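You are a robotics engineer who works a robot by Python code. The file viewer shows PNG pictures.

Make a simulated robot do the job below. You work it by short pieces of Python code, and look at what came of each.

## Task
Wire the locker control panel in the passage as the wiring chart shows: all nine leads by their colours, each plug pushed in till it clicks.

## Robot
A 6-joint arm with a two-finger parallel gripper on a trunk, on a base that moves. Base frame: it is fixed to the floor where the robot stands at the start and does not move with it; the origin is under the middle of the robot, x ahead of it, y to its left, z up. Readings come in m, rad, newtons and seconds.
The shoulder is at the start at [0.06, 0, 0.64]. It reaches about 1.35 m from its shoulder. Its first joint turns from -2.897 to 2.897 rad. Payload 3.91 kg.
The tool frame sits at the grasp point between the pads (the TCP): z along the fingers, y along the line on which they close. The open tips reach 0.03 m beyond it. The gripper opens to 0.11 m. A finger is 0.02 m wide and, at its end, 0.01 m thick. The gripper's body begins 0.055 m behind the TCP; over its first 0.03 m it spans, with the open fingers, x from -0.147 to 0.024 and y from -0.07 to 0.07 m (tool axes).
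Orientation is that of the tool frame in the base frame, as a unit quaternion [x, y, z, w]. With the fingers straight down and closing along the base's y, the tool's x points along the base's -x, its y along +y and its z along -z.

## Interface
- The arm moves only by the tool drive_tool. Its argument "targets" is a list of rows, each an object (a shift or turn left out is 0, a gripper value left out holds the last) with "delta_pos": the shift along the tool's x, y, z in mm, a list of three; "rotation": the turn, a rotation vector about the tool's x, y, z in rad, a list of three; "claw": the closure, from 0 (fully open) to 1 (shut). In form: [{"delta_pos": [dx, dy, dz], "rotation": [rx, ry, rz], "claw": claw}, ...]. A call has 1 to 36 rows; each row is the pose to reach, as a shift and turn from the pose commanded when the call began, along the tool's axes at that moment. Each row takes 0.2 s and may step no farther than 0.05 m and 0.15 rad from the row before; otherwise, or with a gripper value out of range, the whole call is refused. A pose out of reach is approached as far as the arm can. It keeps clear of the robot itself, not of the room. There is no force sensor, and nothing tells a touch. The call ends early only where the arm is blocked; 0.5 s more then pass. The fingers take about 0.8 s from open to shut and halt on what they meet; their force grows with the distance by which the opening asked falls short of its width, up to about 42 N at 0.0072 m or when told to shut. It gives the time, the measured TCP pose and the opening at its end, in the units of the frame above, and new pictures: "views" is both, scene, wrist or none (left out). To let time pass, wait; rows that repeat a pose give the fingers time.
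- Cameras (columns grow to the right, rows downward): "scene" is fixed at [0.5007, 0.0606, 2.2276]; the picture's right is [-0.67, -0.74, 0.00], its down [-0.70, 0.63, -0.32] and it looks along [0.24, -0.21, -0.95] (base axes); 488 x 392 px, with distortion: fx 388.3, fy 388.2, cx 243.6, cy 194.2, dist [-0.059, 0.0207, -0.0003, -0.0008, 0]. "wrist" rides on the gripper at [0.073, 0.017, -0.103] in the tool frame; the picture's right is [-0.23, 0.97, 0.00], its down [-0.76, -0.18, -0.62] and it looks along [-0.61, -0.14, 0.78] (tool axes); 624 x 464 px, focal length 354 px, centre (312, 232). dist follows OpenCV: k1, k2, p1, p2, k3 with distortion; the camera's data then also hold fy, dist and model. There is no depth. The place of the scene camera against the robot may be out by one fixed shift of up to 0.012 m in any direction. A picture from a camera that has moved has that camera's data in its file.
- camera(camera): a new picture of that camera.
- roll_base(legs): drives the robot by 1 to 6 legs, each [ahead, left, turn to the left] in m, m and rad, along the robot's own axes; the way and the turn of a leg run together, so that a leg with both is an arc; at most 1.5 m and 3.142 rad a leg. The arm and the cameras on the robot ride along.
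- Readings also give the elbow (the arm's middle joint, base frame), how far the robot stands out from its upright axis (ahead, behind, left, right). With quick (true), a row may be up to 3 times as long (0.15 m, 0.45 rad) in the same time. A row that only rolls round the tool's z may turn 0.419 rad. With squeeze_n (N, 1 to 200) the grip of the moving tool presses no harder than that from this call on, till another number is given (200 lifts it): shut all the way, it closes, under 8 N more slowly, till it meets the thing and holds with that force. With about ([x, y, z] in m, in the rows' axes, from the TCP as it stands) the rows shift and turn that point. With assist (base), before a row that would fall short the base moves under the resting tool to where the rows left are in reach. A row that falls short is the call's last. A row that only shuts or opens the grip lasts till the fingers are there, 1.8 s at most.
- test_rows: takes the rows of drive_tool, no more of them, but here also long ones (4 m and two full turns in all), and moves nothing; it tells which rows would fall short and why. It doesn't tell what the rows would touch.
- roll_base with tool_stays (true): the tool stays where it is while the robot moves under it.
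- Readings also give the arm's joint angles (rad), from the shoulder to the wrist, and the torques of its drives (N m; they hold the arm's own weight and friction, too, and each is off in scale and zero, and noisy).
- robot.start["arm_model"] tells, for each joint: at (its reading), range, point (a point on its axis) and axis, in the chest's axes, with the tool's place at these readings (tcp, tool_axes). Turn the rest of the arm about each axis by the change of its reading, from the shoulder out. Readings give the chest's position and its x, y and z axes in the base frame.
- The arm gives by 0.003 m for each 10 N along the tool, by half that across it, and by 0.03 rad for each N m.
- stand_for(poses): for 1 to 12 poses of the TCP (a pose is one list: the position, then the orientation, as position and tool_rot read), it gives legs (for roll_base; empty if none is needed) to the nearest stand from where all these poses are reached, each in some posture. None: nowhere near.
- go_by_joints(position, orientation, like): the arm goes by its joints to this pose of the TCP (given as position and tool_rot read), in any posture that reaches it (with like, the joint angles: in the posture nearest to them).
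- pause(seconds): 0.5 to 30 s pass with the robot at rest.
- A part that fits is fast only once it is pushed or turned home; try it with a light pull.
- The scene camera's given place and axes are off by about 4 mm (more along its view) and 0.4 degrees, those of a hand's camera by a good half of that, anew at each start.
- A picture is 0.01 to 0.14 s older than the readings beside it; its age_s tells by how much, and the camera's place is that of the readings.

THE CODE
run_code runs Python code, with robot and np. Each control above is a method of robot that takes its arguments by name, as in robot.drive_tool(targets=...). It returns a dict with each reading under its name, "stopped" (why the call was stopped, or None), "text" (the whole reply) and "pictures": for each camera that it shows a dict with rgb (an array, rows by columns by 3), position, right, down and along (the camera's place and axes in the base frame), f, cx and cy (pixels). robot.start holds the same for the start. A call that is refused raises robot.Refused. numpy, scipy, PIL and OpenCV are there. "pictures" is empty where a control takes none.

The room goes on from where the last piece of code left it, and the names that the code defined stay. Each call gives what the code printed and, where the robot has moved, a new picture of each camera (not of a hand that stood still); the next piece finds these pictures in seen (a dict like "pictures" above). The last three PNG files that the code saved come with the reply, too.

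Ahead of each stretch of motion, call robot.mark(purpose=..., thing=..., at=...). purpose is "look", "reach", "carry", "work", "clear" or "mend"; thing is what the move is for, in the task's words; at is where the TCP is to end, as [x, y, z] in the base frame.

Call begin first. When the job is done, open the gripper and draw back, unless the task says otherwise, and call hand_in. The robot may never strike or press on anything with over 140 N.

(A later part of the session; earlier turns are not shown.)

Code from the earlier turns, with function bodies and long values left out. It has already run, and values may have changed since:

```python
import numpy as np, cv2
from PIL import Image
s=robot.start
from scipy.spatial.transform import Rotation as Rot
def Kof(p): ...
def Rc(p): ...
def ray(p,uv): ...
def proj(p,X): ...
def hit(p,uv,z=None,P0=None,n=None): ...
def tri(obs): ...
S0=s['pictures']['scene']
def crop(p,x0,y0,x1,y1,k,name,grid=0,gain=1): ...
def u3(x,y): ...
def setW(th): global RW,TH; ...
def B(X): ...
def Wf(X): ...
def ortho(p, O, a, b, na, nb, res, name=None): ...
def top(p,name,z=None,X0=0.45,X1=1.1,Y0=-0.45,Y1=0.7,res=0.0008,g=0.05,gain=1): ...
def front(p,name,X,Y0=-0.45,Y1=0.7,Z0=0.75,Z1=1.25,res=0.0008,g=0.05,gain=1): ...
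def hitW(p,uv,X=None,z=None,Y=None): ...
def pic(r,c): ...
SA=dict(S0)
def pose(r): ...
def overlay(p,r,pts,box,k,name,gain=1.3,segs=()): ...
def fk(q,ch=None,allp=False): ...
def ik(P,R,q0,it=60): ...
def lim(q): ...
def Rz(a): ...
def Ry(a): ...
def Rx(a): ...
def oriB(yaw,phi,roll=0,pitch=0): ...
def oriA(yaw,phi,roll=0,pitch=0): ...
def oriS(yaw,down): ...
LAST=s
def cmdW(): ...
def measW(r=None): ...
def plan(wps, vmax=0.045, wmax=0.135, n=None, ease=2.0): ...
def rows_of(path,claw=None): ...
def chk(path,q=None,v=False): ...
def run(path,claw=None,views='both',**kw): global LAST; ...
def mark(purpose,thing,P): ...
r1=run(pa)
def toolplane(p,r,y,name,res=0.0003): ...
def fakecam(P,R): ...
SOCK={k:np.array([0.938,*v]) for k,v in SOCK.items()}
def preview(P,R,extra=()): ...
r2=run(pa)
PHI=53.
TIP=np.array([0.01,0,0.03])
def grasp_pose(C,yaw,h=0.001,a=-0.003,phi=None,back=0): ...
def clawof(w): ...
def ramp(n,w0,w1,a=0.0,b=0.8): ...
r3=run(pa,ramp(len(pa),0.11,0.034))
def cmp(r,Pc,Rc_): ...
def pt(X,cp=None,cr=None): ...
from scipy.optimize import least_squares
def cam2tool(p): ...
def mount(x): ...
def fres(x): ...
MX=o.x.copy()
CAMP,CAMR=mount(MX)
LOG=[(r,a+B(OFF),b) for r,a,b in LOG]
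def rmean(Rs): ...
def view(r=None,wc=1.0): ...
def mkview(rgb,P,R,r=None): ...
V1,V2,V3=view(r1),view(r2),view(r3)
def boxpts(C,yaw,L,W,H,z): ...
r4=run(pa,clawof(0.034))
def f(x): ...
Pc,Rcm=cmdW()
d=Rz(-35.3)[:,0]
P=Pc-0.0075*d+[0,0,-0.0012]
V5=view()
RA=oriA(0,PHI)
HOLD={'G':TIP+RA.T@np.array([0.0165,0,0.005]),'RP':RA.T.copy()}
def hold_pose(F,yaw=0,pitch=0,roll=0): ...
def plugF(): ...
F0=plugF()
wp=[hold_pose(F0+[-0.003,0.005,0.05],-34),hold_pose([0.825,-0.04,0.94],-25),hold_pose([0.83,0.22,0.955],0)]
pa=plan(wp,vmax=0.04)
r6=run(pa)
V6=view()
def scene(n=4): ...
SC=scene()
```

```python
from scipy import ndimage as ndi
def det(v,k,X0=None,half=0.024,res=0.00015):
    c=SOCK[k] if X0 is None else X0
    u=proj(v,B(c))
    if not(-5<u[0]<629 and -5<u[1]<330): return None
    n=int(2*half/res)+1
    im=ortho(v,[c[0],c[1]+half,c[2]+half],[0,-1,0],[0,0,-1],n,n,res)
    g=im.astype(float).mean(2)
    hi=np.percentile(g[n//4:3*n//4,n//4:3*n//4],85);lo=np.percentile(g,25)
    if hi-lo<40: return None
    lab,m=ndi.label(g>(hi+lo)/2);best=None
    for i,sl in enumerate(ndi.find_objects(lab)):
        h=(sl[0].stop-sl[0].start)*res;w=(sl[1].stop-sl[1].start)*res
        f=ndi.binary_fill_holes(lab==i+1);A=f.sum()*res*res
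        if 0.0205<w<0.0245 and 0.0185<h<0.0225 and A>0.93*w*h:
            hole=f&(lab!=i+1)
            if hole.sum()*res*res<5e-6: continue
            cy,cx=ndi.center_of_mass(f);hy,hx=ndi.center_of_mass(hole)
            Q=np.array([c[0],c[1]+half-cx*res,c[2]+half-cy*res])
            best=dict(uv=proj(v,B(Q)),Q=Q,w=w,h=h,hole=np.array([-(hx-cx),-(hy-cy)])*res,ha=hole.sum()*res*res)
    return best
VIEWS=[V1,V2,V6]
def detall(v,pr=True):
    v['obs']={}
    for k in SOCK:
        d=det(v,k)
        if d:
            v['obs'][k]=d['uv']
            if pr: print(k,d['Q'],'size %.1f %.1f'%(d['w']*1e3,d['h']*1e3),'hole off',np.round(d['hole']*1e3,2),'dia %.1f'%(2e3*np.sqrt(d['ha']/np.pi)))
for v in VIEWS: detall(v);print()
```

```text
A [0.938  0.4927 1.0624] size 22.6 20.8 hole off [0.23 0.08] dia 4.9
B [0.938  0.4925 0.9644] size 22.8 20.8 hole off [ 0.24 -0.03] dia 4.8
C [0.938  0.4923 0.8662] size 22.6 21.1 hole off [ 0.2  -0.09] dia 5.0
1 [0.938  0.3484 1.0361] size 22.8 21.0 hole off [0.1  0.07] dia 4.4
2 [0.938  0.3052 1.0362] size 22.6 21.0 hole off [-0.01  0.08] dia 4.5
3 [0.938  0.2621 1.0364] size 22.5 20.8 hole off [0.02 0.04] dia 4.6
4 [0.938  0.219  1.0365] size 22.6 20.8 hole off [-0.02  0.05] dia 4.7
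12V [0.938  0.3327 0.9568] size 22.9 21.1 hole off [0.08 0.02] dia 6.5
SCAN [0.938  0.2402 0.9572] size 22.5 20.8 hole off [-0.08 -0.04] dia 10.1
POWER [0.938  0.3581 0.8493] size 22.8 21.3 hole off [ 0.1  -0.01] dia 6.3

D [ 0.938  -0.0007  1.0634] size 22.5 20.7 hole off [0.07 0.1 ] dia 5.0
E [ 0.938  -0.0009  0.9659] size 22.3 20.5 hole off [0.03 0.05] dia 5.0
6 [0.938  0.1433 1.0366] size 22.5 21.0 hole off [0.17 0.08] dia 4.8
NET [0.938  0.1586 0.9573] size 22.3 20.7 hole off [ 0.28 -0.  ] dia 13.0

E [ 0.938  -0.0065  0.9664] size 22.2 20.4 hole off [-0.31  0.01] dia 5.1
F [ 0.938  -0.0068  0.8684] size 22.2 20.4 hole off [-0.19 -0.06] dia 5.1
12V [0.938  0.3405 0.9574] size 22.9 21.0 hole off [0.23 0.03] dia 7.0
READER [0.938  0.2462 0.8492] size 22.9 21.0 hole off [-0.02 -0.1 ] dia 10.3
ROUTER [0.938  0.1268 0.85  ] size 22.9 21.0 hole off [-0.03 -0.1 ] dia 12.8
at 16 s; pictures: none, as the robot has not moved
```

```python
NAMES=list(SOCK)
def layout(p):
    Xd,Xb,Xm,Yc,a,z0,dz,pt_,zt,q,zl,m,zm,yaw=p
    L={}
    for i,k in enumerate('ABC'): L[k]=(Xd,a,z0-i*dz)
    for i,k in enumerate('DEF'): L[k]=(Xd,-a,z0-i*dz)
    for i in range(6): L[str(i+1)]=(Xb,(2.5-i)*pt_,zt)
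    for i,k in enumerate(['12V','SCAN','NET']): L[k]=(Xb,(1-i)*q,zl)
    for i,k in enumerate(['POWER','READER','ROUTER']): L[k]=(Xm,(1-i)*m,zm)
    return {k:np.array([x-y*np.sin(yaw),Yc+y,z]) for k,(x,y,z) in L.items()}
LP=np.array([0.938,0.938,0.938,0.245,0.247,1.063,0.098,0.043,1.037,0.092,0.957,0.118,0.85,0.])
def vpose(v,d): return v['P']+d[:3]*1e-3,Rot.from_rotvec(np.radians(d[3:])).as_matrix()@v['R']
def BA(views,pr=True,sp=0.65,sr=0.08,spx=0.2):
    global LP,MX,CAMP,CAMR,SOCK
    def f(x):
        L=layout(x[:14]*1e-3);cp,cr=mount(x[14:21]);out=[fres(x[14:21])]
        for i,v in enumerate(views):
            d=x[21+6*i:27+6*i];P,R=vpose(v,d)
            ks=list(v['obs'])
            if ks:
                X=(np.array([L[k] for k in ks])-P)@R
                out.append(((pt(X,cp,cr)-np.array([v['obs'][k] for k in ks]))/spx).ravel())
            out.append(np.r_[d[:3]/sp,d[3:]/sr])
        return np.concatenate(out)
    x0=np.r_[LP*1e3,MX,np.concatenate([v.get('d',np.zeros(6)) for v in views])]
    o=least_squares(f,x0);x=o.x
    sd=np.sqrt(np.diag(np.linalg.pinv(o.jac.T@o.jac)))
    LP=x[:14]*1e-3;MX=x[14:21];CAMP,CAMR=mount(MX);SOCK=layout(LP)
    for i,v in enumerate(views):
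        v['d']=x[21+6*i:27+6*i];v.update(fakecam(*vpose(v,v['d'])))
    if pr:
        print('layout',np.round(x[:14],1));print('sd',np.round(sd[:14],1));print('mount',np.round(MX,2),np.round(sd[14:21],2),'chi2',2*o.cost,len(o.fun)-len(x))
        for v in views[-pr:]: print(np.round(v['d'],2),{k:tuple(np.round(proj(v,B(SOCK[k]))-u,1)) for k,u in v['obs'].items()})
np.set_printoptions(legacy='1.25')
BA(VIEWS,pr=3)
```

```text
layout [ 927.8  927.3  927.4  244.6  245.3 1062.6   95.2   42.  1036.5   90.   959.4  115.   855.3    6. ]
sd [1.6 1.8 1.9 0.5 0.9 0.6 0.3 0.2 0.5 0.4 0.5 0.5 0.8 2.1]
mount [ 1.1   1.61  1.39  0.03 -0.16  0.17  0.9 ] [0.47 0.38 0.68 0.11 0.12 0.07 0.23] chi2 26.232781520526192 38
[-0.09  0.77 -0.34  0.04  0.    0.06] {'A': (0.0, 0.1), 'B': (0.0, 0.0), 'C': (-0.0, -0.0), '1': (0.0, -0.1), '2': (-0.0, -0.0), '3': (0.0, 0.0), '4': (-0.0, -0.0), '12V': (0.1, 0.1), 'SCAN': (0.1, -0.0), 'POWER': (-0.1, 0.0)}
[ 0.17  0.2  -0.17  0.02  0.02  0.01] {'D': (-0.0, -0.1), 'E': (0.0, 0.0), '6': (-0.1, 0.0), 'NET': (0.0, -0.0)}
[-0.08 -0.97  0.51 -0.    0.02 -0.05] {'E': (0.1, 0.1), 'F': (-0.1, -0.1), '12V': (-0.0, 0.1), 'READER': (-0.1, 0.0), 'ROUTER': (-0.0, -0.1)}
at 16 s; pictures: none, as the robot has not moved
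```

```python
def layout(p):
    Xd,Yc,z0,zt,zl,zm,yaw,tilt=p
    a,dz,pt_,q,m=0.245,0.095,0.042,0.09,0.115
    L={}
    for i,k in enumerate('ABC'): L[k]=(a,z0-i*dz)
    for i,k in enumerate('DEF'): L[k]=(-a,z0-i*dz)
    for i in range(6): L[str(i+1)]=((2.5-i)*pt_,zt)
    for i,k in enumerate(['12V','SCAN','NET']): L[k]=((1-i)*q,zl)
    for i,k in enumerate(['POWER','READER','ROUTER']): L[k]=((1-i)*m,zm)
    return {k:np.array([Xd-y*yaw,Yc+y,z+tilt*y]) for k,(y,z) in L.items()}
LP=np.array([0.9275,0.2446,1.0626,1.0365,0.9594,0.8553,0.006,0])
def BA(views,pr=1,sp=0.65,sr=0.08,spx=0.2):
    global LP,MX,CAMP,CAMR,SOCK
    from scipy.sparse import lil_matrix
    def f(x):
        L=layout(x[:8]*1e-3);cp,cr=mount(x[8:15]);out=[fres(x[8:15]),[x[7]/1.0]]
        for i,v in enumerate(views):
            d=x[15+6*i:21+6*i];P,R=vpose(v,d)
            ks=list(v['obs'])
            if ks:
                X=(np.array([L[k] for k in ks])-P)@R
                out.append(((pt(X,cp,cr)-np.array([v['obs'][k] for k in ks]))/spx).ravel())
            out.append(np.r_[d[:3]/sp,d[3:]/sr])
        return np.concatenate(out)
    x0=np.r_[LP*1e3,MX,np.concatenate([v.get('d',np.zeros(6)) for v in views])]
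    o=least_squares(f,x0,loss='soft_l1',f_scale=2.);x=o.x
    sd=np.sqrt(np.diag(np.linalg.pinv(o.jac.T@o.jac)))
    LP=x[:8]*1e-3;MX=x[8:15];CAMP,CAMR=mount(MX);SOCK=layout(LP)
    for i,v in enumerate(views):
        v['d']=x[15+6*i:21+6*i];v.update(fakecam(*vpose(v,v['d'])))
    if pr:
        print('layout',np.round(x[:8],1),'sd',np.round(sd[:8],1));print('mount',np.round(MX,2),np.round(sd[8:15],2),'chi2 %.0f'%(2*o.cost),len(o.fun)-len(x))
        for v in views[-pr:]: print(np.round(v['d'],2),{k:tuple(np.round(proj(v,B(SOCK[k]))-u,1)) for k,u in v['obs'].items()})
BA(VIEWS,pr=3)
def handmask(w,plug=True):
    m=np.zeros((464,624),np.uint8)
    def hull(pts): cv2.fillConvexPoly(m,cv2.convexHull(np.round(pt(np.array(pts))).astype(np.int32)),1)
    for sg in (-1,1):
        hull([[x,sg*(w/2+y),z] for x in(-.0105,.0105) for y in(0,.0122) for z in(0.0,.0303)])
        hull([[x,sg*(w/2+y),z] for x in(-.0105,.0105) for y,z in((0,.006),(.016,.006),(0,-.045),(.019,-.045))])
    if plug:
        G,RP=HOLD['G'],HOLD['RP']
        hull([G+RP@[a,b*(w/2+.001),c*0.008] for a in(0.003,-.03) for b in(-1,1) for c in(-1,1)])
    cv2.fillConvexPoly(m,np.array([[0,335],[624,232],[624,464],[0,464]],np.int32),1)
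    m=cv2.dilate(m,np.ones((5,5),np.uint8))
    m[:2]=1;m[:,:2]=1;m[:,-2:]=1
    return m
RES=0.00025
def ext(k): return (0.019 if k in '123456' else 0.03 if k in('12V','SCAN','NET') else 0.04),0.016,0.039
def patch(v,k,c=None,img=None):
    c=SOCK[k] if c is None else c
    hy,lo,hi=ext(k);yaw=LP[6]
    vv=v if img is None else {**v,'rgb':img}
    return ortho(vv,[c[0]-hy*yaw,c[1]+hy,c[2]+hi],[yaw,-1,0],[0,0,-1],int(round(2*hy/RES))+1,int(round((lo+hi)/RES))+1,RES)
def white(v): return v['rgb'].astype(np.float32)[...,0]*0.5+v['rgb'].astype(np.float32)[...,2]*0.25+v['rgb'].astype(np.float32)[...,1]*0.25
def onplane(v,uv): return Wf(hit(v,uv,P0=B([LP[0],LP[1],0]),n=B([1,LP[6],0])))
TPL={}
def addtpl(v,k,plug=True,force=False):
    c=onplane(v,v['obs'][k]) if k in v['obs'] else SOCK[k]
    g=patch(v,k,c,white(v));m=patch(v,k,c,(1-handmask(v['r']['width'],plug)).astype(np.float32))>0.99
    lo,hi=np.percentile(g[m],30),np.percentile(g[m],93)
    sc=np.linalg.norm(B(c)-v['position'])/353.9
    TPL[k]=dict(g=(g-lo)/(hi-lo),m=m,sc=sc)
for v in (V1,V2):
    for k in v['obs']: addtpl(v,k,False)
addtpl(V1,'5',False) if False else None
for k in ('F','12V','READER','ROUTER','E'): addtpl(V6,k)
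def sheet(name):
    ims=[np.clip(TPL[k]['g']*200+30,0,255)*np.where(TPL[k]['m'],1,0.4) for k in TPL]
    rows=[];cur=[]
    for im in ims:
        if sum(a.shape[1] for a in cur)+im.shape[1]>1500: rows.append(cur);cur=[]
        cur.append(im)
    rows.append(cur)
    Image.fromarray(np.vstack([np.pad(np.hstack(r),((0,0),(0,1500-sum(a.shape[1] for a in r)))) for r in rows]).astype(np.uint8)).save(name)
sheet('a.png')
im=V6['rgb'].copy();im[handmask(0.012)>0]//=2;Image.fromarray(im).save('b.png')
```

```text
layout [ 927.1  244.3 1062.4 1036.4  959.4  855.3    6.    -0. ] sd [0.9 0.6 0.5 0.5 0.5 0.6 2.1 0.7]
mount [ 1.01  1.68  1.34  0.05 -0.12  0.18  0.91] [0.46 0.33 0.69 0.09 0.1  0.07 0.24] chi2 25 45
[-0.12  0.8  -0.46  0.03  0.01  0.04] {'A': (0.1, 0.0), 'B': (0.0, 0.0), 'C': (-0.1, 0.0), '1': (0.0, -0.0), '2': (-0.0, -0.0), '3': (0.0, 0.0), '4': (-0.0, -0.1), '12V': (0.0, 0.1), 'SCAN': (0.0, -0.0), 'POWER': (-0.1, 0.1)}
[ 0.41  0.22 -0.09  0.02  0.01  0.01] {'D': (0.1, -0.0), 'E': (0.1, 0.0), '6': (-0.2, 0.0), 'NET': (0.1, -0.0)}
[-0.27 -1.23  0.57 -0.01  0.01 -0.05] {'E': (0.0, 0.0), 'F': (-0.0, -0.0), '12V': (-0.0, 0.1), 'READER': (-0.0, -0.0), 'ROUTER': (-0.0, -0.0)}
at 16 s; pictures: a.png, b.png
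```

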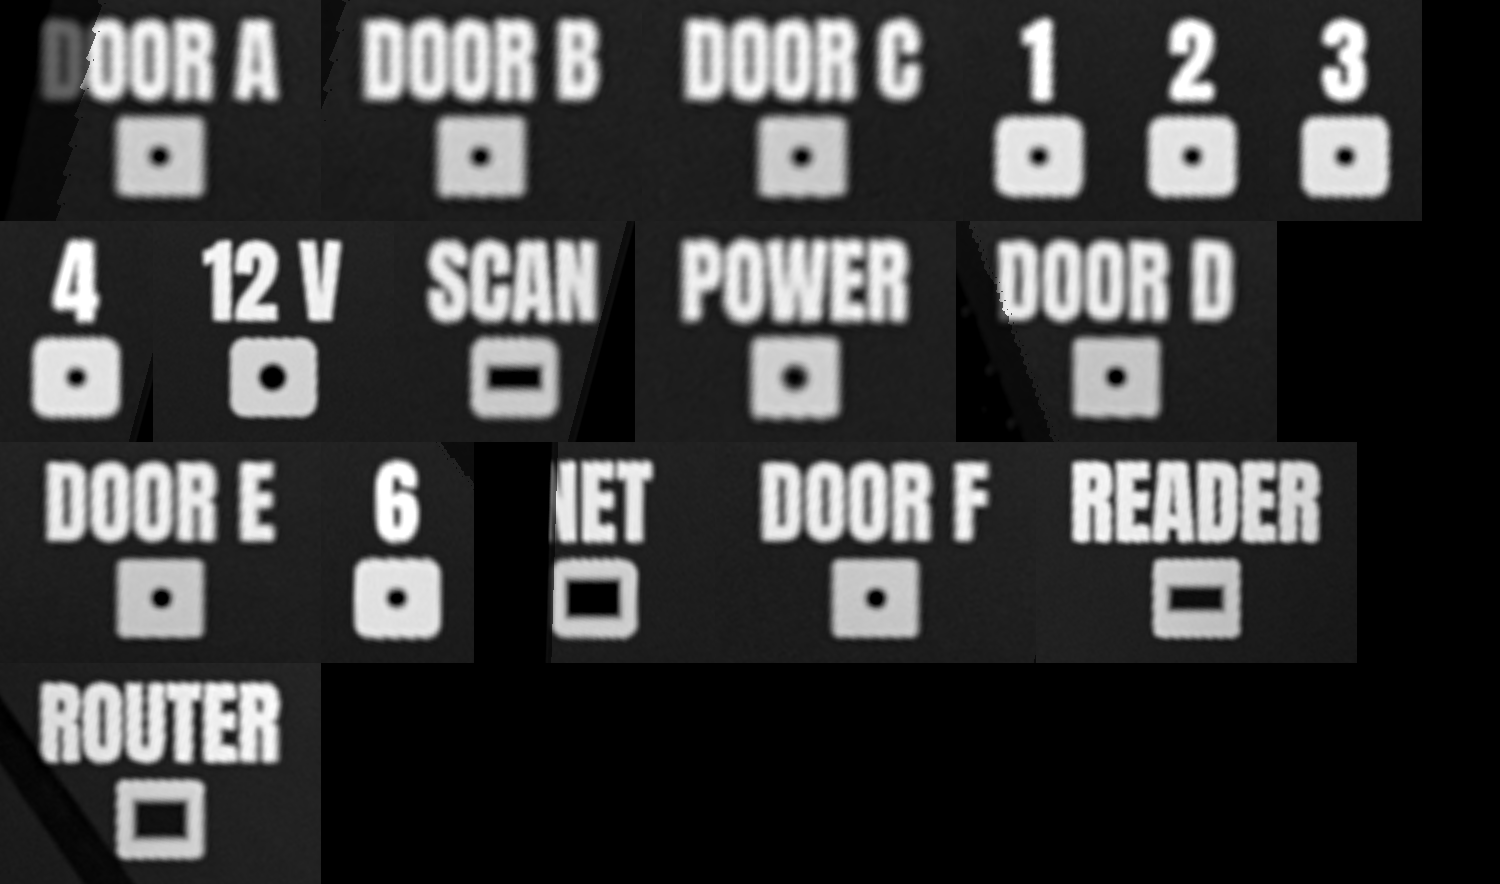

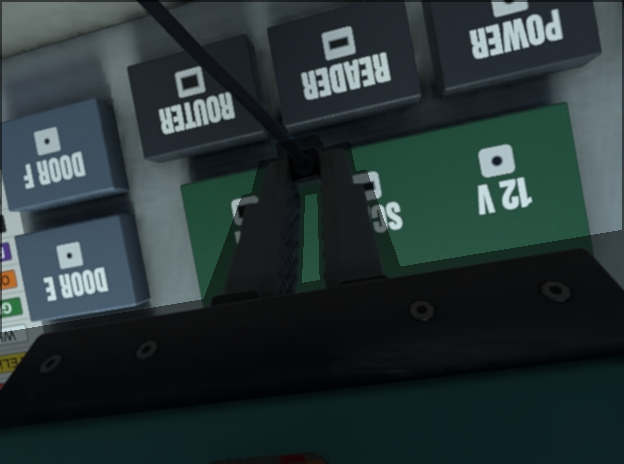

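```python
# scene camera: align the socket templates + known plug places
def scal(x,base=SA):
    v=dict(base);Rm=Rot.from_rotvec(np.radians(x[3:6])).as_matrix()
    v['position']=S0['position']+x[:3]*1e-3
    for k in('right','down','along'): v[k]=Rm@S0[k]
    return v
gS=white(SA)
def sres(x):
    v=scal(x);out=[]
    for k in TPL:
        g=patch(v,k,None,gS)[::6,::6];t=cv2.GaussianBlur(TPL[k]['g'],(0,0),(8),sigmaY=24)[::6,::6]
        g=g-g.mean();t=t-t.mean();out.append((g/np.linalg.norm(g)-t/np.linalg.norm(t)).ravel()*3)
    out.append(x[:3]/12);out.append(x[3:]/0.4)
    return np.concatenate(out)
def cen(v,uv,colfun,r=7):
    u0,v0=int(uv[0]),int(uv[1]);c=v['rgb'][v0-r:v0+r+1,u0-r:u0+r+1].astype(float);w=colfun(c);w=np.clip(w-0.5*w.max(),0,None)
    cy,cx=ndi.center_of_mass(w);return np.array([u0-r+cx,v0-r+cy])
kp=[np.array([0.8206,-0.1409,0.789]),np.array([0.7995,-0.1695,0.789])]
ku=[cen(SA,proj(SA,B(X)),lambda c:np.median(c.mean(2))-c.mean(2),5) for X in kp]
print([hitW(SA,u,z=0.789) for u in ku])
def sres2(x):
    v=scal(x);return np.concatenate([sres(x)]+[(proj(v,B(X))-u)/0.4 for X,u in zip(kp,ku)])
best=None
for x0 in ([0,0,0,0,0,0],[-3,7,0,0,0,0],[-6,7,5,0,0,0]):
    o=least_squares(sres2,np.array(x0,float)+0.3,diff_step=None,x_scale=[1,1,1,.05,.05,.05],jac=lambda x:np.array([(sres2(x+e)-sres2(x-e))/(2*e.sum()) for e in np.diag([.5,.5,.5,.02,.02,.02])]).T)
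    print(o.x,o.cost)
    if best is None or o.cost<best.cost: best=o
SX=best.x
front(scal(SX),'a.png',LP[0],Y0=-0.1,Y1=0.58,Z0=0.75,Z1=1.2,res=0.0005)
im=np.array(Image.open('a.png'))
for k,X in SOCK.items(): cv2.circle(im,(int((0.58-X[1])/0.0005),int((1.2-X[2])/0.0005)),4,(255,0,0),-1)
Image.fromarray(im).save('a.png')
ims=[]
for r in (s,r1,r2,r3,r4,r6):
    v=scal(SX,pic(r,'scene'));P,R=pose(r)
    c=proj(v,P+R@[-0.12,-0.03,-0.1]).astype(int)
    x0,y0=c-22
    a=cv2.resize(v['rgb'][y0:y0+44,x0:x0+44],None,fx=11,fy=11,interpolation=cv2.INTER_CUBIC);a=(255*(a/255.)**(1/1.5)).astype(np.uint8)
    cv2.putText(a,'%d %d'%(x0,y0),(5,15),0,0.5,(255,255,0),1);ims.append(a)
Image.fromarray(np.vstack([np.hstack(ims[:3]),np.hstack(ims[3:])])).save('b.png')
```

```text
[array([ 0.822 , -0.1471,  0.789 ]), array([ 0.7992, -0.1745,  0.789 ])]
[-2.055   3.6329 -3.1053  0.0062 -0.0371  0.2622] 9.754717496086544
[-2.4815  3.4113 -2.9875  0.0154 -0.0521  0.2687] 9.76674014552388
[-2.0886  3.7015 -3.1442  0.0033 -0.039   0.2614] 9.754548564310095
at 16 s; pictures: a.png, b.png
```

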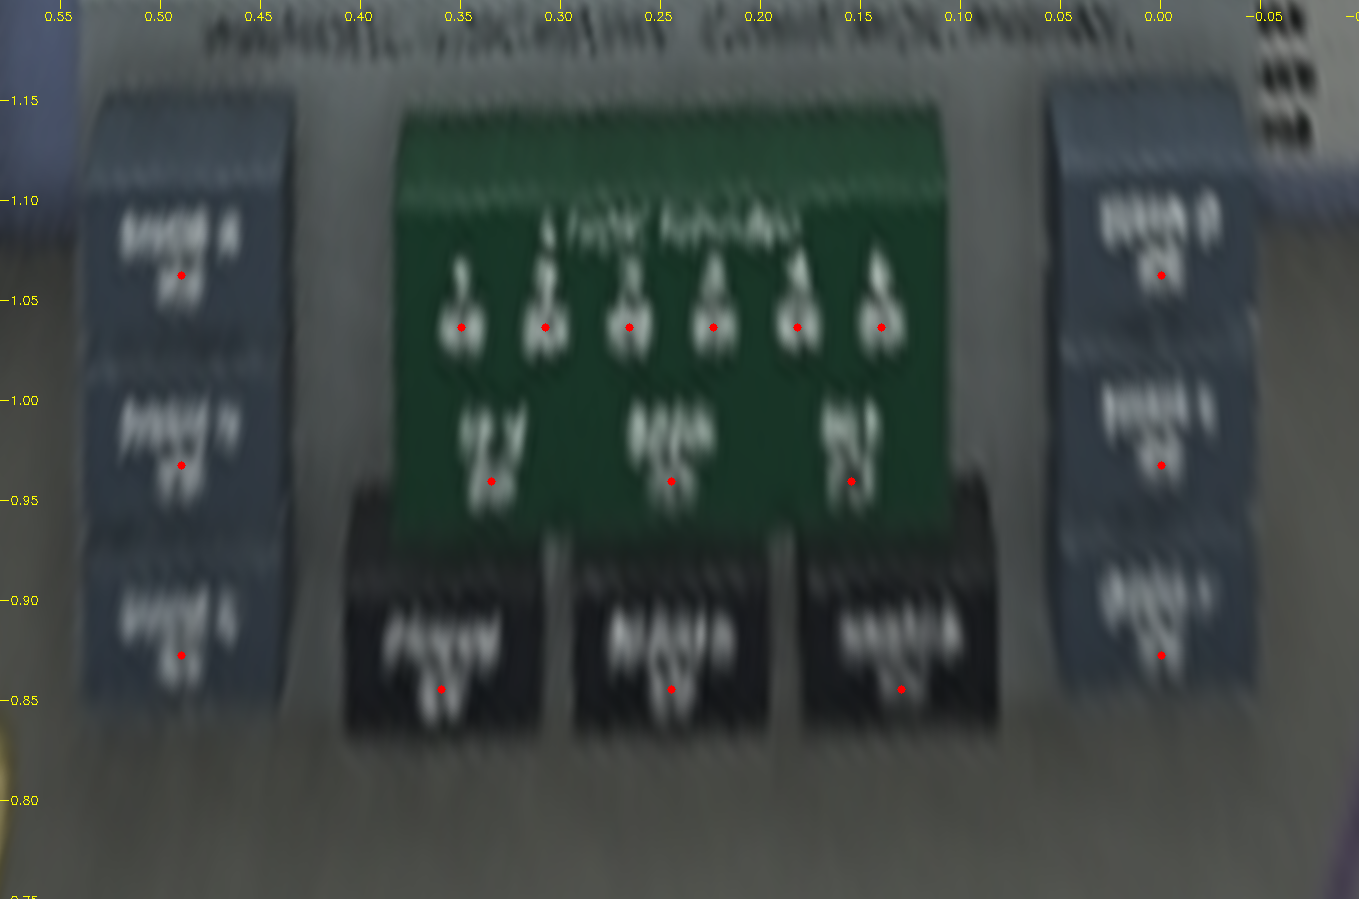

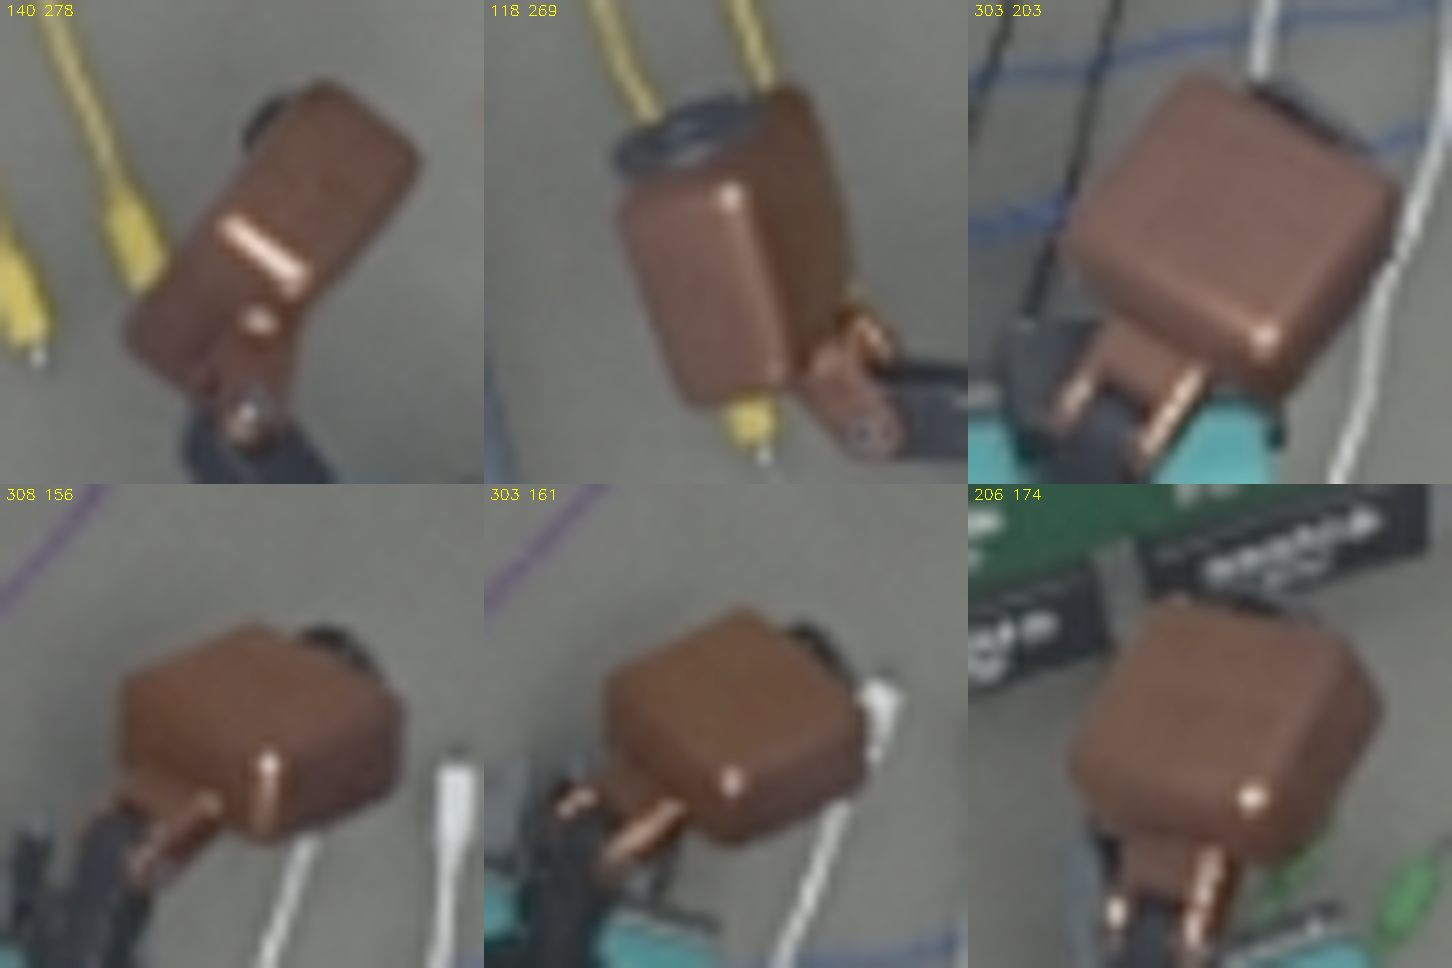

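```python
polys=[((0,0,140,278),[(122,332),(243,125),(275,98),(325,78),(352,85),(425,160),(410,195),(305,315),(200,395),(150,370)]),
((484,0,118,269),[(612,155),(650,115),(745,92),(795,85),(812,100),(858,280),(790,395),(700,410),(680,395),(617,215)]),
((968,0,303,203),[(1062,240),(1190,68),(1215,70),(1280,78),(1345,118),(1405,195),(1395,250),(1280,400),(1240,400),(1080,280)]),
((0,484,308,156),[(118,685),(250,620),(335,625),(360,645),(405,710),(400,780),(265,848),(120,770)]),
((484,484,303,161),[(603,685),(740,605),(810,622),(830,645),(870,720),(865,785),(735,848),(608,745)]),
((968,484,206,174),[(1066,765),(1150,600),(1180,595),(1240,592),(1290,610),(1350,645),(1385,710),(1290,855),(1240,868),(1085,810)])]
from matplotlib.path import Path
```

```text
Traceback (most recent call last):
  File "code28", line 8, in <module>
    from matplotlib.path import Path
ModuleNotFoundError: No module named 'matplotlib'
at 16 s; pictures: none, as the robot has not moved
```

```python
from scipy.spatial import ConvexHull
polys=[((0,0,140,278),[(122,332),(243,125),(275,98),(325,78),(352,85),(425,160),(410,195),(305,315),(200,395),(150,370)]),
((484,0,118,269),[(612,155),(650,115),(745,92),(795,85),(812,100),(858,280),(790,395),(700,410),(680,395),(617,215)]),
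((968,0,303,203),[(1062,240),(1190,68),(1215,70),(1280,78),(1345,118),(1405,195),(1395,250),(1280,400),(1240,400),(1080,280)]),
((0,484,308,156),[(118,685),(250,620),(335,625),(360,645),(405,710),(400,780),(265,848),(120,770)]),
((484,484,303,161),[(603,685),(740,605),(810,622),(830,645),(870,720),(865,785),(735,848),(608,745)]),
((968,484,206,174),[(1066,765),(1150,600),(1180,595),(1240,592),(1290,610),(1350,645),(1385,710),(1290,855),(1240,868),(1085,810)])]
g=np.stack(np.meshgrid(np.arange(-0.18,-0.05,0.002),np.arange(-0.11,0.05,0.002),np.arange(-0.18,-0.02,0.002),indexing='ij'),-1).reshape(-1,3)
for r,((ox,oy,x0,y0),pl) in zip((s,r1,r2,r3,r4,r6),polys):
    v=scal(SX,pic(r,'scene'));P,R=pose(r)
    pl=(np.array(pl)-[ox,oy])/11+[x0-.5,y0-.5];eq=ConvexHull(pl).equations
    u=proj(v,P+g@R.T);g=g[(u@eq[:,:2].T+eq[:,2]).max(1)<0.35]
print(len(g),g.min(0),g.max(0))
GOP=g[ConvexHull(g).vertices]
for ph in (50,53,55,57):
    q=(g-TIP)@oriA(0,ph).T;i=q[:,0].argmax();print(ph,q[i],g[i],q.min(0),q.max(0))
```

```text
23083 [-0.152 -0.076 -0.144] [-0.096  0.01  -0.05 ]
50 [ 0.03   -0.028   0.1758] [-0.144 -0.028 -0.06 ] [-0.0546 -0.076   0.1459] [0.03   0.01   0.2152]
53 [ 0.0208 -0.028   0.1772] [-0.144 -0.028 -0.06 ] [-0.0651 -0.076   0.1464] [0.0208 0.01   0.2129]
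55 [ 0.0146 -0.028   0.1778] [-0.144 -0.028 -0.06 ] [-0.0721 -0.076   0.1465] [0.0146 0.01   0.211 ]
57 [ 0.0084 -0.028   0.1782] [-0.144 -0.028 -0.06 ] [-0.0789 -0.076   0.1464] [0.0084 0.01   0.2089]
at 16 s; pictures: none, as the robot has not moved
```

```python
def linedist(a,b,p):
    a,b,p=map(np.array,(a,b,p));d=b-a;return (d[0]*(p[...,1]-a[1])-d[1]*(p[...,0]-a[0]))/np.linalg.norm(d)
def plug_edges(G,RP,L,W,H,b=0.001):
    q=lambda x,y,z: pt(G+RP@np.array([x,y,z]))
    return dict(rb=(q(-L+b,-W/2+b,-H/2),q(-L+b,W/2-b,-H/2)),rt=(q(-L+b,-W/2+b,H/2),q(-L+b,W/2-b,H/2)),ft=(q(-b,-W/2+b,H/2),q(-b,W/2-b,H/2)),
                rl=(q(-L+b/2,-W/2,-H/2+b),q(-L+b/2,-W/2,H/2-b)),rr=(q(-L+b/2,W/2,-H/2+b),q(-L+b/2,W/2,H/2-b)))
def fit_hold(obs,L,W,H,phi,front,sf=0.001,pr=True):
    R0=oriA(0,phi).T
    def mk(x): return TIP+R0@(x[:3]*1e-3),R0@Ry(x[3])
    def f(x):
        E=plug_edges(*mk(x),L,W,H)
        return np.concatenate([linedist(*E[k],np.array(p,float))/0.35 for k,p in obs.items()]+[[(x[0]-front*1e3)/(sf*1e3),x[1]/0.5,x[3]/2.0]])
    o=least_squares(f,[front*1e3,0,5,0]);sd=np.sqrt(np.diag(np.linalg.inv(o.jac.T@o.jac)))
    if pr: print('hold front,y,up,pitch',o.x,sd,'res',np.round(o.fun[:-3]*0.35,1))
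    return mk(o.x)
ob=dict(rl=[(287.3,156),(291.6,177)],rb=[(303,148.4),(312,146.1)],rt=[(298,182.3),(317,178)],ft=[(306,186.5),(320,183.4)],rr=[(317.9,152)])
G,RP=fit_hold(ob,0.025,0.012,0.012,53,0.0165)
HOLD.update(G=G,RP=RP,pin=0.0095)
def match(v,k,plug=True,extra=None,show=None):
    T=TPL[k];gi=white(v);hm=handmask(v['r']['width'],plug)
    if extra is not None: hm=np.maximum(hm,extra)
    mi=(1-hm).astype(np.float32)
    u=proj(v,B(SOCK[k]))
    if not(-30<u[0]<654 and -60<u[1]<330): return None
    sc=np.linalg.norm(B(SOCK[k])-v['position'])/353.9
    sg=0.75*np.sqrt(abs(T['sc']**2-sc**2))/RES
    def bl(a,m,sg):
        if sg<0.3: return a,m
        mm=cv2.GaussianBlur(m.astype(np.float32),(0,0),sg);return cv2.GaussianBlur(a,(0,0),sg),mm>0.93
    t,tm=bl(T['g'].astype(np.float32),T['m'],sg if sc>T['sc'] else 0)
    c=SOCK[k].copy();w=None
    for it in range(14):
        g=patch(v,k,c,gi);m=patch(v,k,c,mi)>0.99
        g,m=bl(g,m,sg if sc<T['sc'] else 0)
        ex_=4 if it<4 else 0
        t2=cv2.GaussianBlur(t,(0,0),ex_) if ex_ else t;g2=cv2.GaussianBlur(g,(0,0),ex_) if ex_ else g
        m=m&tm&cv2.dilate((t>0.3).astype(np.uint8),np.ones((17,17),np.uint8)).astype(bool)
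        if m.sum()<1500: return None
        gy,gx=np.gradient(t2);A=np.stack([t2[m],np.ones(m.sum()),gx[m],gy[m]],1);b=g2[m]
        w=np.ones(len(b))
        for j in range(6):
            p=np.linalg.lstsq(A*w[:,None],b*w,rcond=None)[0];e=(b-A@p)/max(p[0],20)
            w=1/np.sqrt(1+(e/0.08)**2)**1.5
        if p[0]<25: return None
        d=np.clip(-p[2:]/p[0],-6,6)*RES
        c=c+[0,-d[0],-d[1]]
    Hs=(A*w[:,None]).T@(A*w[:,None]);inf=np.linalg.eigvalsh(Hs[2:,2:])[0]
    if show is not None: show.append(np.dstack([np.clip(t*200+30,0,255),np.clip((g-p[1])/p[0]*200+30,0,255),np.clip((g-p[1])/p[0]*200+30,0,255)])*np.where(m,1,0.35)[...,None])
    return dict(uv=proj(v,B(c)),Q=c,inf=inf,bad=(np.abs(e)>0.2).mean(),d=np.abs(d).max())
def locate(v,plug=True,skip=(),name=None,pr=True,mininf=1.0):
    v['obs']={};sh=[]
    for k in SOCK:
        if k in skip: continue
        d=det(v,k)
        if d is not None:
            v['obs'][k]=d['uv']
            if pr: print(k,'det',np.round(1e3*(d['Q']-SOCK[k]),2))
            continue
        if k in TPL:
            d=match(v,k,plug,show=sh)
            if d is not None:
                ok=d['inf']>mininf and d['bad']<0.3 and d['d']<5e-5 and np.linalg.norm(d['Q']-SOCK[k])<0.004
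                if pr: print(k,'tpl',np.round(1e3*(d['Q']-SOCK[k]),2),'inf %.1f bad %.2f'%(d['inf'],d['bad']),'' if ok else 'REJ')
                if ok: v['obs'][k]=d['uv']
    if name and sh: Image.fromarray(np.hstack(sh).astype(np.uint8)).save(name)
YAW=np.degrees(LP[6])
P,R=hold_pose(SOCK['POWER']-[0.022,0,0],YAW,-2)
Pm,Rm=hold_pose(SOCK['POWER']-[0.06,0.015,-0.02],YAW,-2)
pa=plan([(Pm,Rm),(P,R)],vmax=0.035);chk(pa)
r7=run(pa)
V7=view();print(cmp(*LOG[-1]),LAST['joint torques'])
locate(V7,name='b.png')
crop(V7,220,100,400,290,6,'a.png',10,gain=1.5)
```

```text
hold front,y,up,pitch [15.6119  0.7936  4.8596  0.6368] [0.7341 0.1296 0.1461 0.3456] res [-0.  -0.3 -0.3 -0.6  0.6  0.2  0.2 -0.1  0.2]
rows 8 min margin 0.716 max dq 0.13 end [-0.065   0.2932  0.      1.7409 -1.1306  0.4261  1.3725]
t 18.3 P [0.8691 0.3551 0.876 ] err mm [-0.8206 -3.1845  1.0549] rot err deg [ 0.1972  0.036  -0.1735] w 0.0119
[-0.8206 -3.1845  1.0549  0.1972  0.036  -0.1735 -1.6201 -1.8378  2.2716  0.1989  0.0329 -0.0775 -3.3347 -4.8157  4.4881  0.2399 -0.1028 -0.1369] [1.13, -39.79, 0.38, -19.26, -0.37, -0.52, -0.06]
C tpl [ 0.    1.61 -0.32] inf 14.9 bad 0.01 
POWER tpl [ 0.    1.5  -0.47] inf 0.8 bad 0.41 REJ
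READER det [ 0.    0.66 -0.56]
at 18 s; pictures: scene, wrist, b.png, a.png
```

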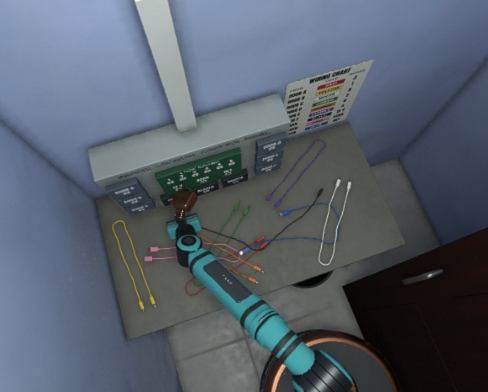

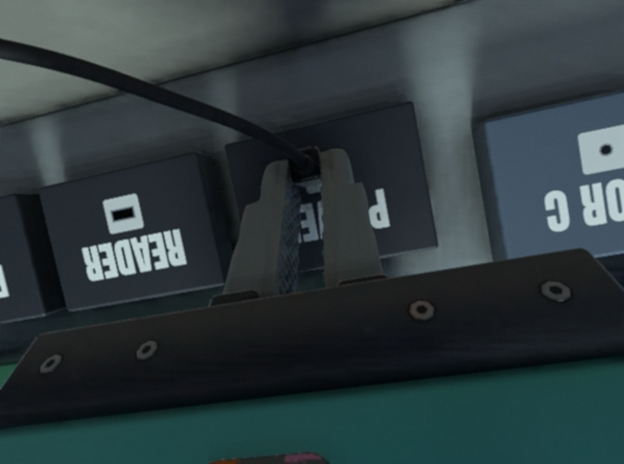

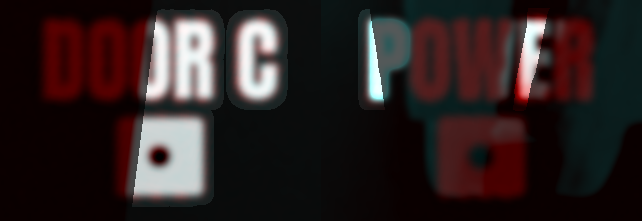

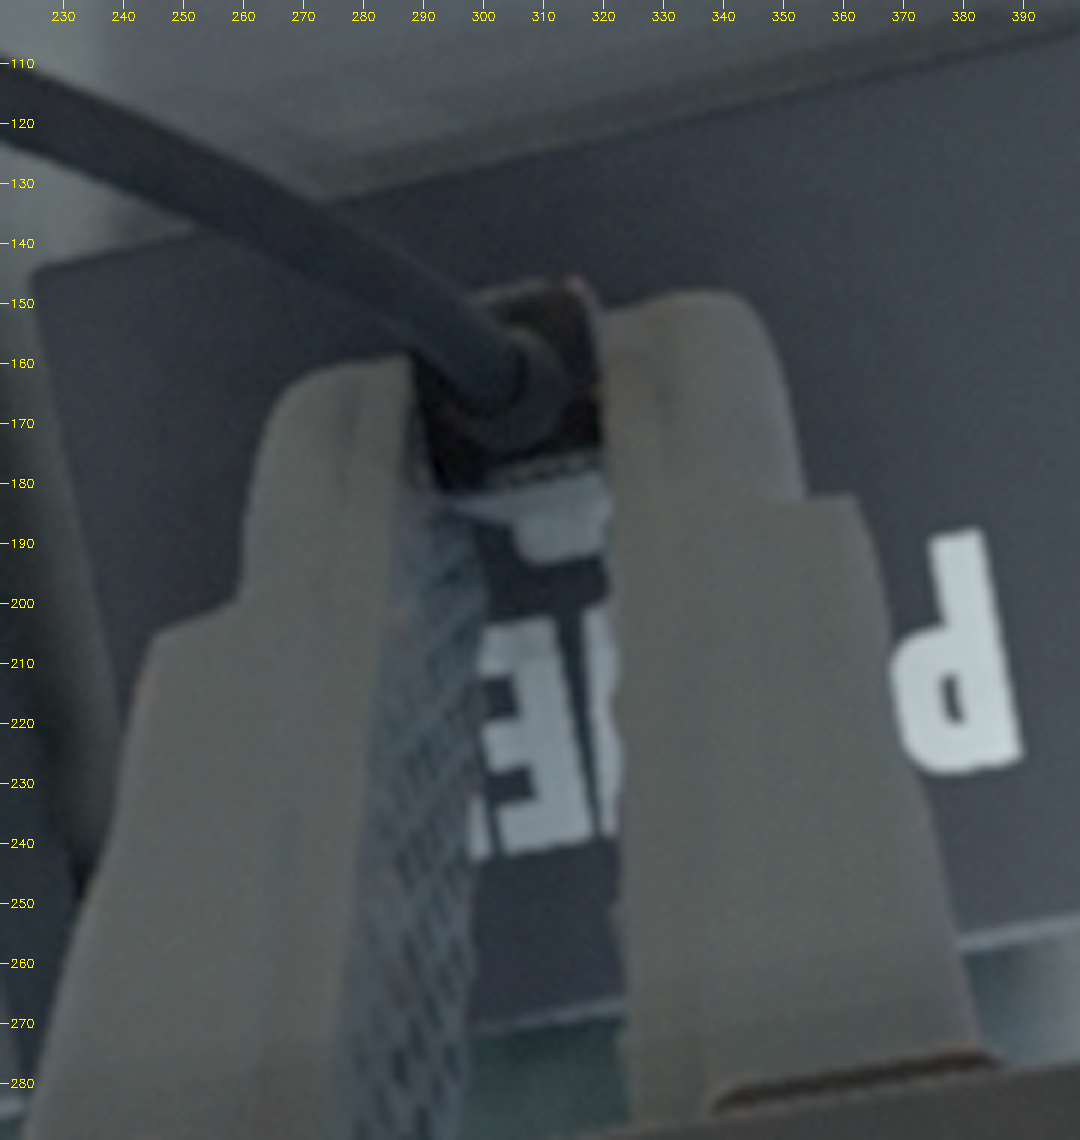

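```python
VIEWS.append(V7);BA(VIEWS)
def hold_refit(): 
    G,RP=fit_hold(*HOLD['fit']);HOLD.update(G=G,RP=RP)
HOLD['fit']=(ob,0.025,0.012,0.012,53,0.0165);hold_refit()
def offs(v,k,pr=True):
    P,R=vpose(v,v['d']);F=P+R@HOLD['G'];Rp=R@HOLD['RP'];T=F+Rp[:,0]*HOLD['pin']
    Rn=Rz(np.degrees(LP[6]));e=Rn.T@(T-SOCK[k]);f=Rn.T@(F-SOCK[k])
    ang=Rot.from_matrix(Rn.T@Rp).as_euler('ZYX',degrees=True)
    if pr: print(k,'tip mm',np.round(e*1e3,2),'front mm',np.round(f*1e3,2),'yaw,pitch,roll',np.round(ang,2),'pose-cmd',np.round(1e3*(P-cmdW()[0]),2))
    return e,f,ang
def show(v,k,name,L=0.025,W=0.012,H=0.012,box=(260,125,360,225),kk=11,gain=1.6):
    x0,y0,x1,y1=box
    c=cv2.resize(v['rgb'][y0:y1,x0:x1],None,fx=kk,fy=kk,interpolation=cv2.INTER_CUBIC);c=(255*(c/255.)**(1/gain)).astype(np.uint8)
    f=lambda u: tuple(int(round(a)) for a in (np.array(u)-[x0,y0]+.5)*kk)
    for a,b in plug_edges(HOLD['G'],HOLD['RP'],L,W,H).values(): cv2.line(c,f(a),f(b),(255,0,0),1)
    cv2.drawMarker(c,f(pt(HOLD['G']+HOLD['RP'][:,0]*HOLD['pin'])),(255,0,0),0,12)
    if k:
        sq=[proj(v,B(SOCK[k]+[0,a*0.011,b*0.01])) for a,b in((1,1),(1,-1),(-1,-1),(-1,1))]
        for i in range(4): cv2.line(c,f(sq[i]),f(sq[i-1]),(0,255,0),1)
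        cv2.drawMarker(c,f(proj(v,B(SOCK[k]))),(0,255,0),0,12)
    for x in range((x0//10+1)*10,x1,10): cv2.line(c,(f((x,0))[0],0),(f((x,0))[0],8),(255,255,0));cv2.putText(c,str(x),(f((x,0))[0]-12,20),0,0.4,(255,255,0))
    for y in range((y0//10+1)*10,y1,10): cv2.line(c,(0,f((0,y))[1]),(8,f((0,y))[1]),(255,255,0));cv2.putText(c,str(y),(10,f((0,y))[1]+4),0,0.4,(255,255,0))
    Image.fromarray(c).save(name)
e,f_,ang=offs(V7,'POWER');show(V7,'POWER','a.png')
SC=scal(SX,scene());top(SC,'b.png',X0=0.48,X1=1.0,Y0=-0.35,Y1=0.5,res=0.0006,gain=1.4)
```

```text
layout [ 926.9  244.8 1062.2 1036.3  959.2  855.2    7.2   -0.1] sd [0.8 0.5 0.4 0.4 0.4 0.5 1.9 0.7]
mount [ 1.06  1.56  1.31  0.02 -0.13  0.15  0.91] [0.46 0.32 0.7  0.09 0.1  0.07 0.24] chi2 27 49
[ 0.37 -0.6   0.24 -0.02 -0.   -0.02] {'C': (-0.0, -0.0), 'READER': (0.0, 0.0)}
hold front,y,up,pitch [15.5902  0.7718  4.8759  0.6206] [0.7343 0.1291 0.146  0.3456] res [-0.  -0.3 -0.3 -0.6  0.6  0.2  0.2 -0.1  0.2]
POWER tip mm [-12.62  -2.69   1.84] front mm [-22.12  -2.65   1.51] yaw,pitch,roll [-0.22 -1.99  0.18] pose-cmd [-0.44 -2.28  1.35]
at 18 s; pictures: a.png, b.png
```

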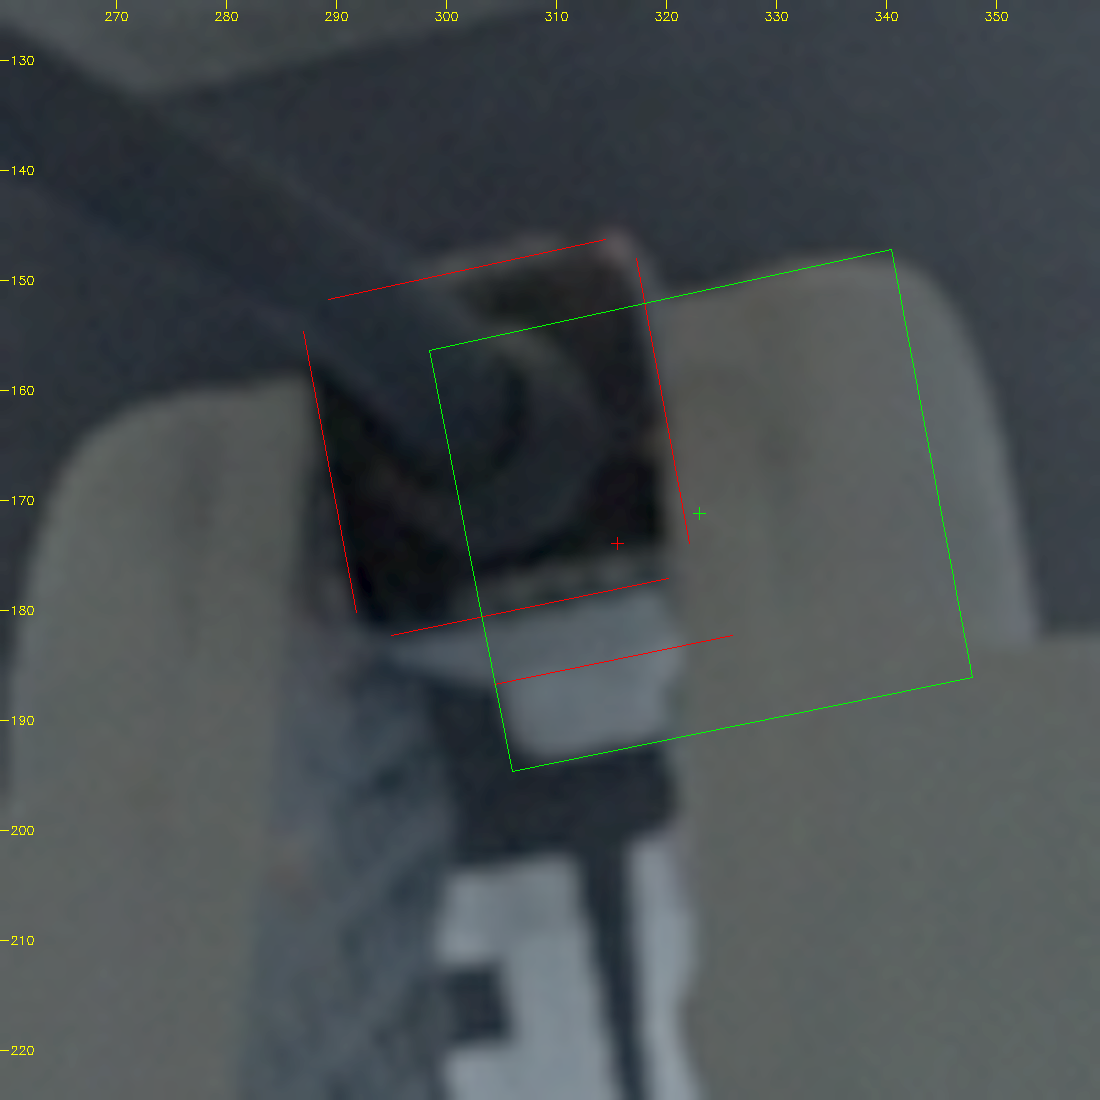

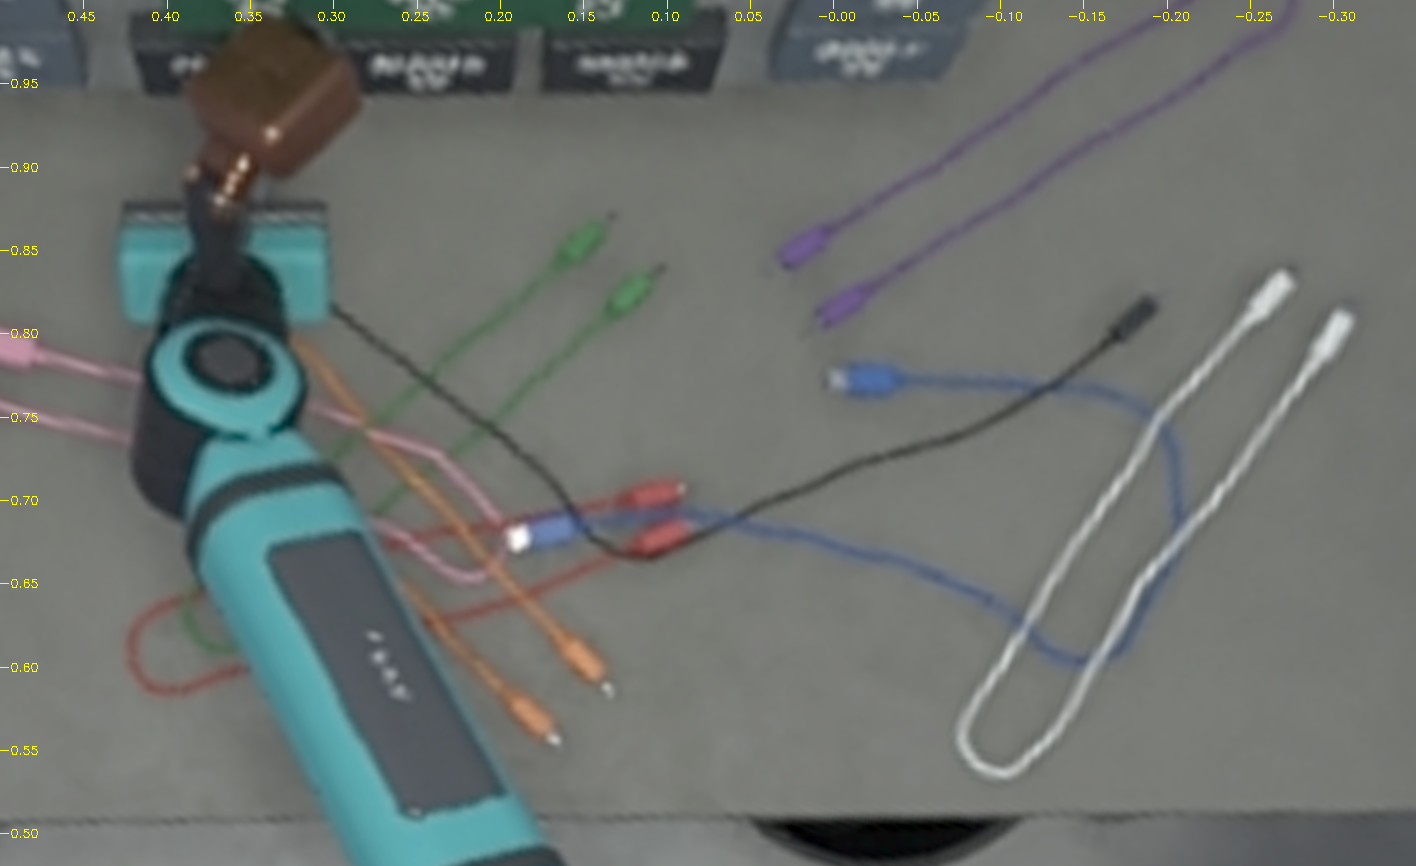

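```python
def shift(d,n=2,dR=None,claw=None,views='both',about=None):
    Pc,Rc_=cmdW();Rn=Rz(np.degrees(LP[6]));d=Rn@np.array(d,float)
    if dR is None: tgt=(Pc+d,Rc_)
    else:
        A=Pc+Rc_@(HOLD['G'] if about is None else about);R=dR@Rc_;tgt=(A+d-R@(HOLD['G'] if about is None else about),R)
    return run(plan([tgt],n=n),claw,views=views)
def look(k,skip=(),name='b.png',ba=True,plug=True):
    v=view();locate(v,plug,skip=skip,name=name)
    VIEWS.append(v)
    if ba: BA(VIEWS)
    print('tau',LAST['joint torques'])
    return (v,)+offs(v,k)
mark('work','black lead, plug into POWER',hold_pose(SOCK['POWER'],YAW,-2)[0])
shift([0.0105,0.0027,-0.0018],n=3)
V8,e,f_,ang=look('POWER');show(V8,'POWER','a.png')
```

```text
t 19.3 P [0.8791 0.3606 0.8762] err mm [-1.2499 -0.4885  3.0549] rot err deg [ 0.1824 -0.1254 -0.3348] w 0.0119
C tpl [ 0.   -0.72 -0.69] inf 9.8 bad 0.02 
POWER tpl [ 0.    0.94 -1.02] inf 0.5 bad 0.30 REJ
READER det [ 0.    1.73 -0.23]
layout [ 927.1  244.9 1062.1 1036.2  959.1  855.1    6.6   -0.1] sd [0.8 0.4 0.4 0.4 0.4 0.4 1.9 0.7]
mount [ 1.05  1.59  1.26  0.02 -0.12  0.16  0.93] [0.45 0.32 0.7  0.09 0.1  0.07 0.24] chi2 33 53
[-1.35 -0.3   0.4   0.04 -0.   -0.01] {'C': (0.0, 0.0), 'READER': (-0.0, -0.0)}
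tau [-1.59, -37.91, -0.15, -19.59, -0.27, -1.42, -0.08]
POWER tip mm [-3.89  1.14  1.03] front mm [-13.39   1.2    0.68] yaw,pitch,roll [-0.39 -2.1   0.19] pose-cmd [-1.93 -0.89  2.14]
at 19 s; pictures: scene, wrist, b.png, a.png
```

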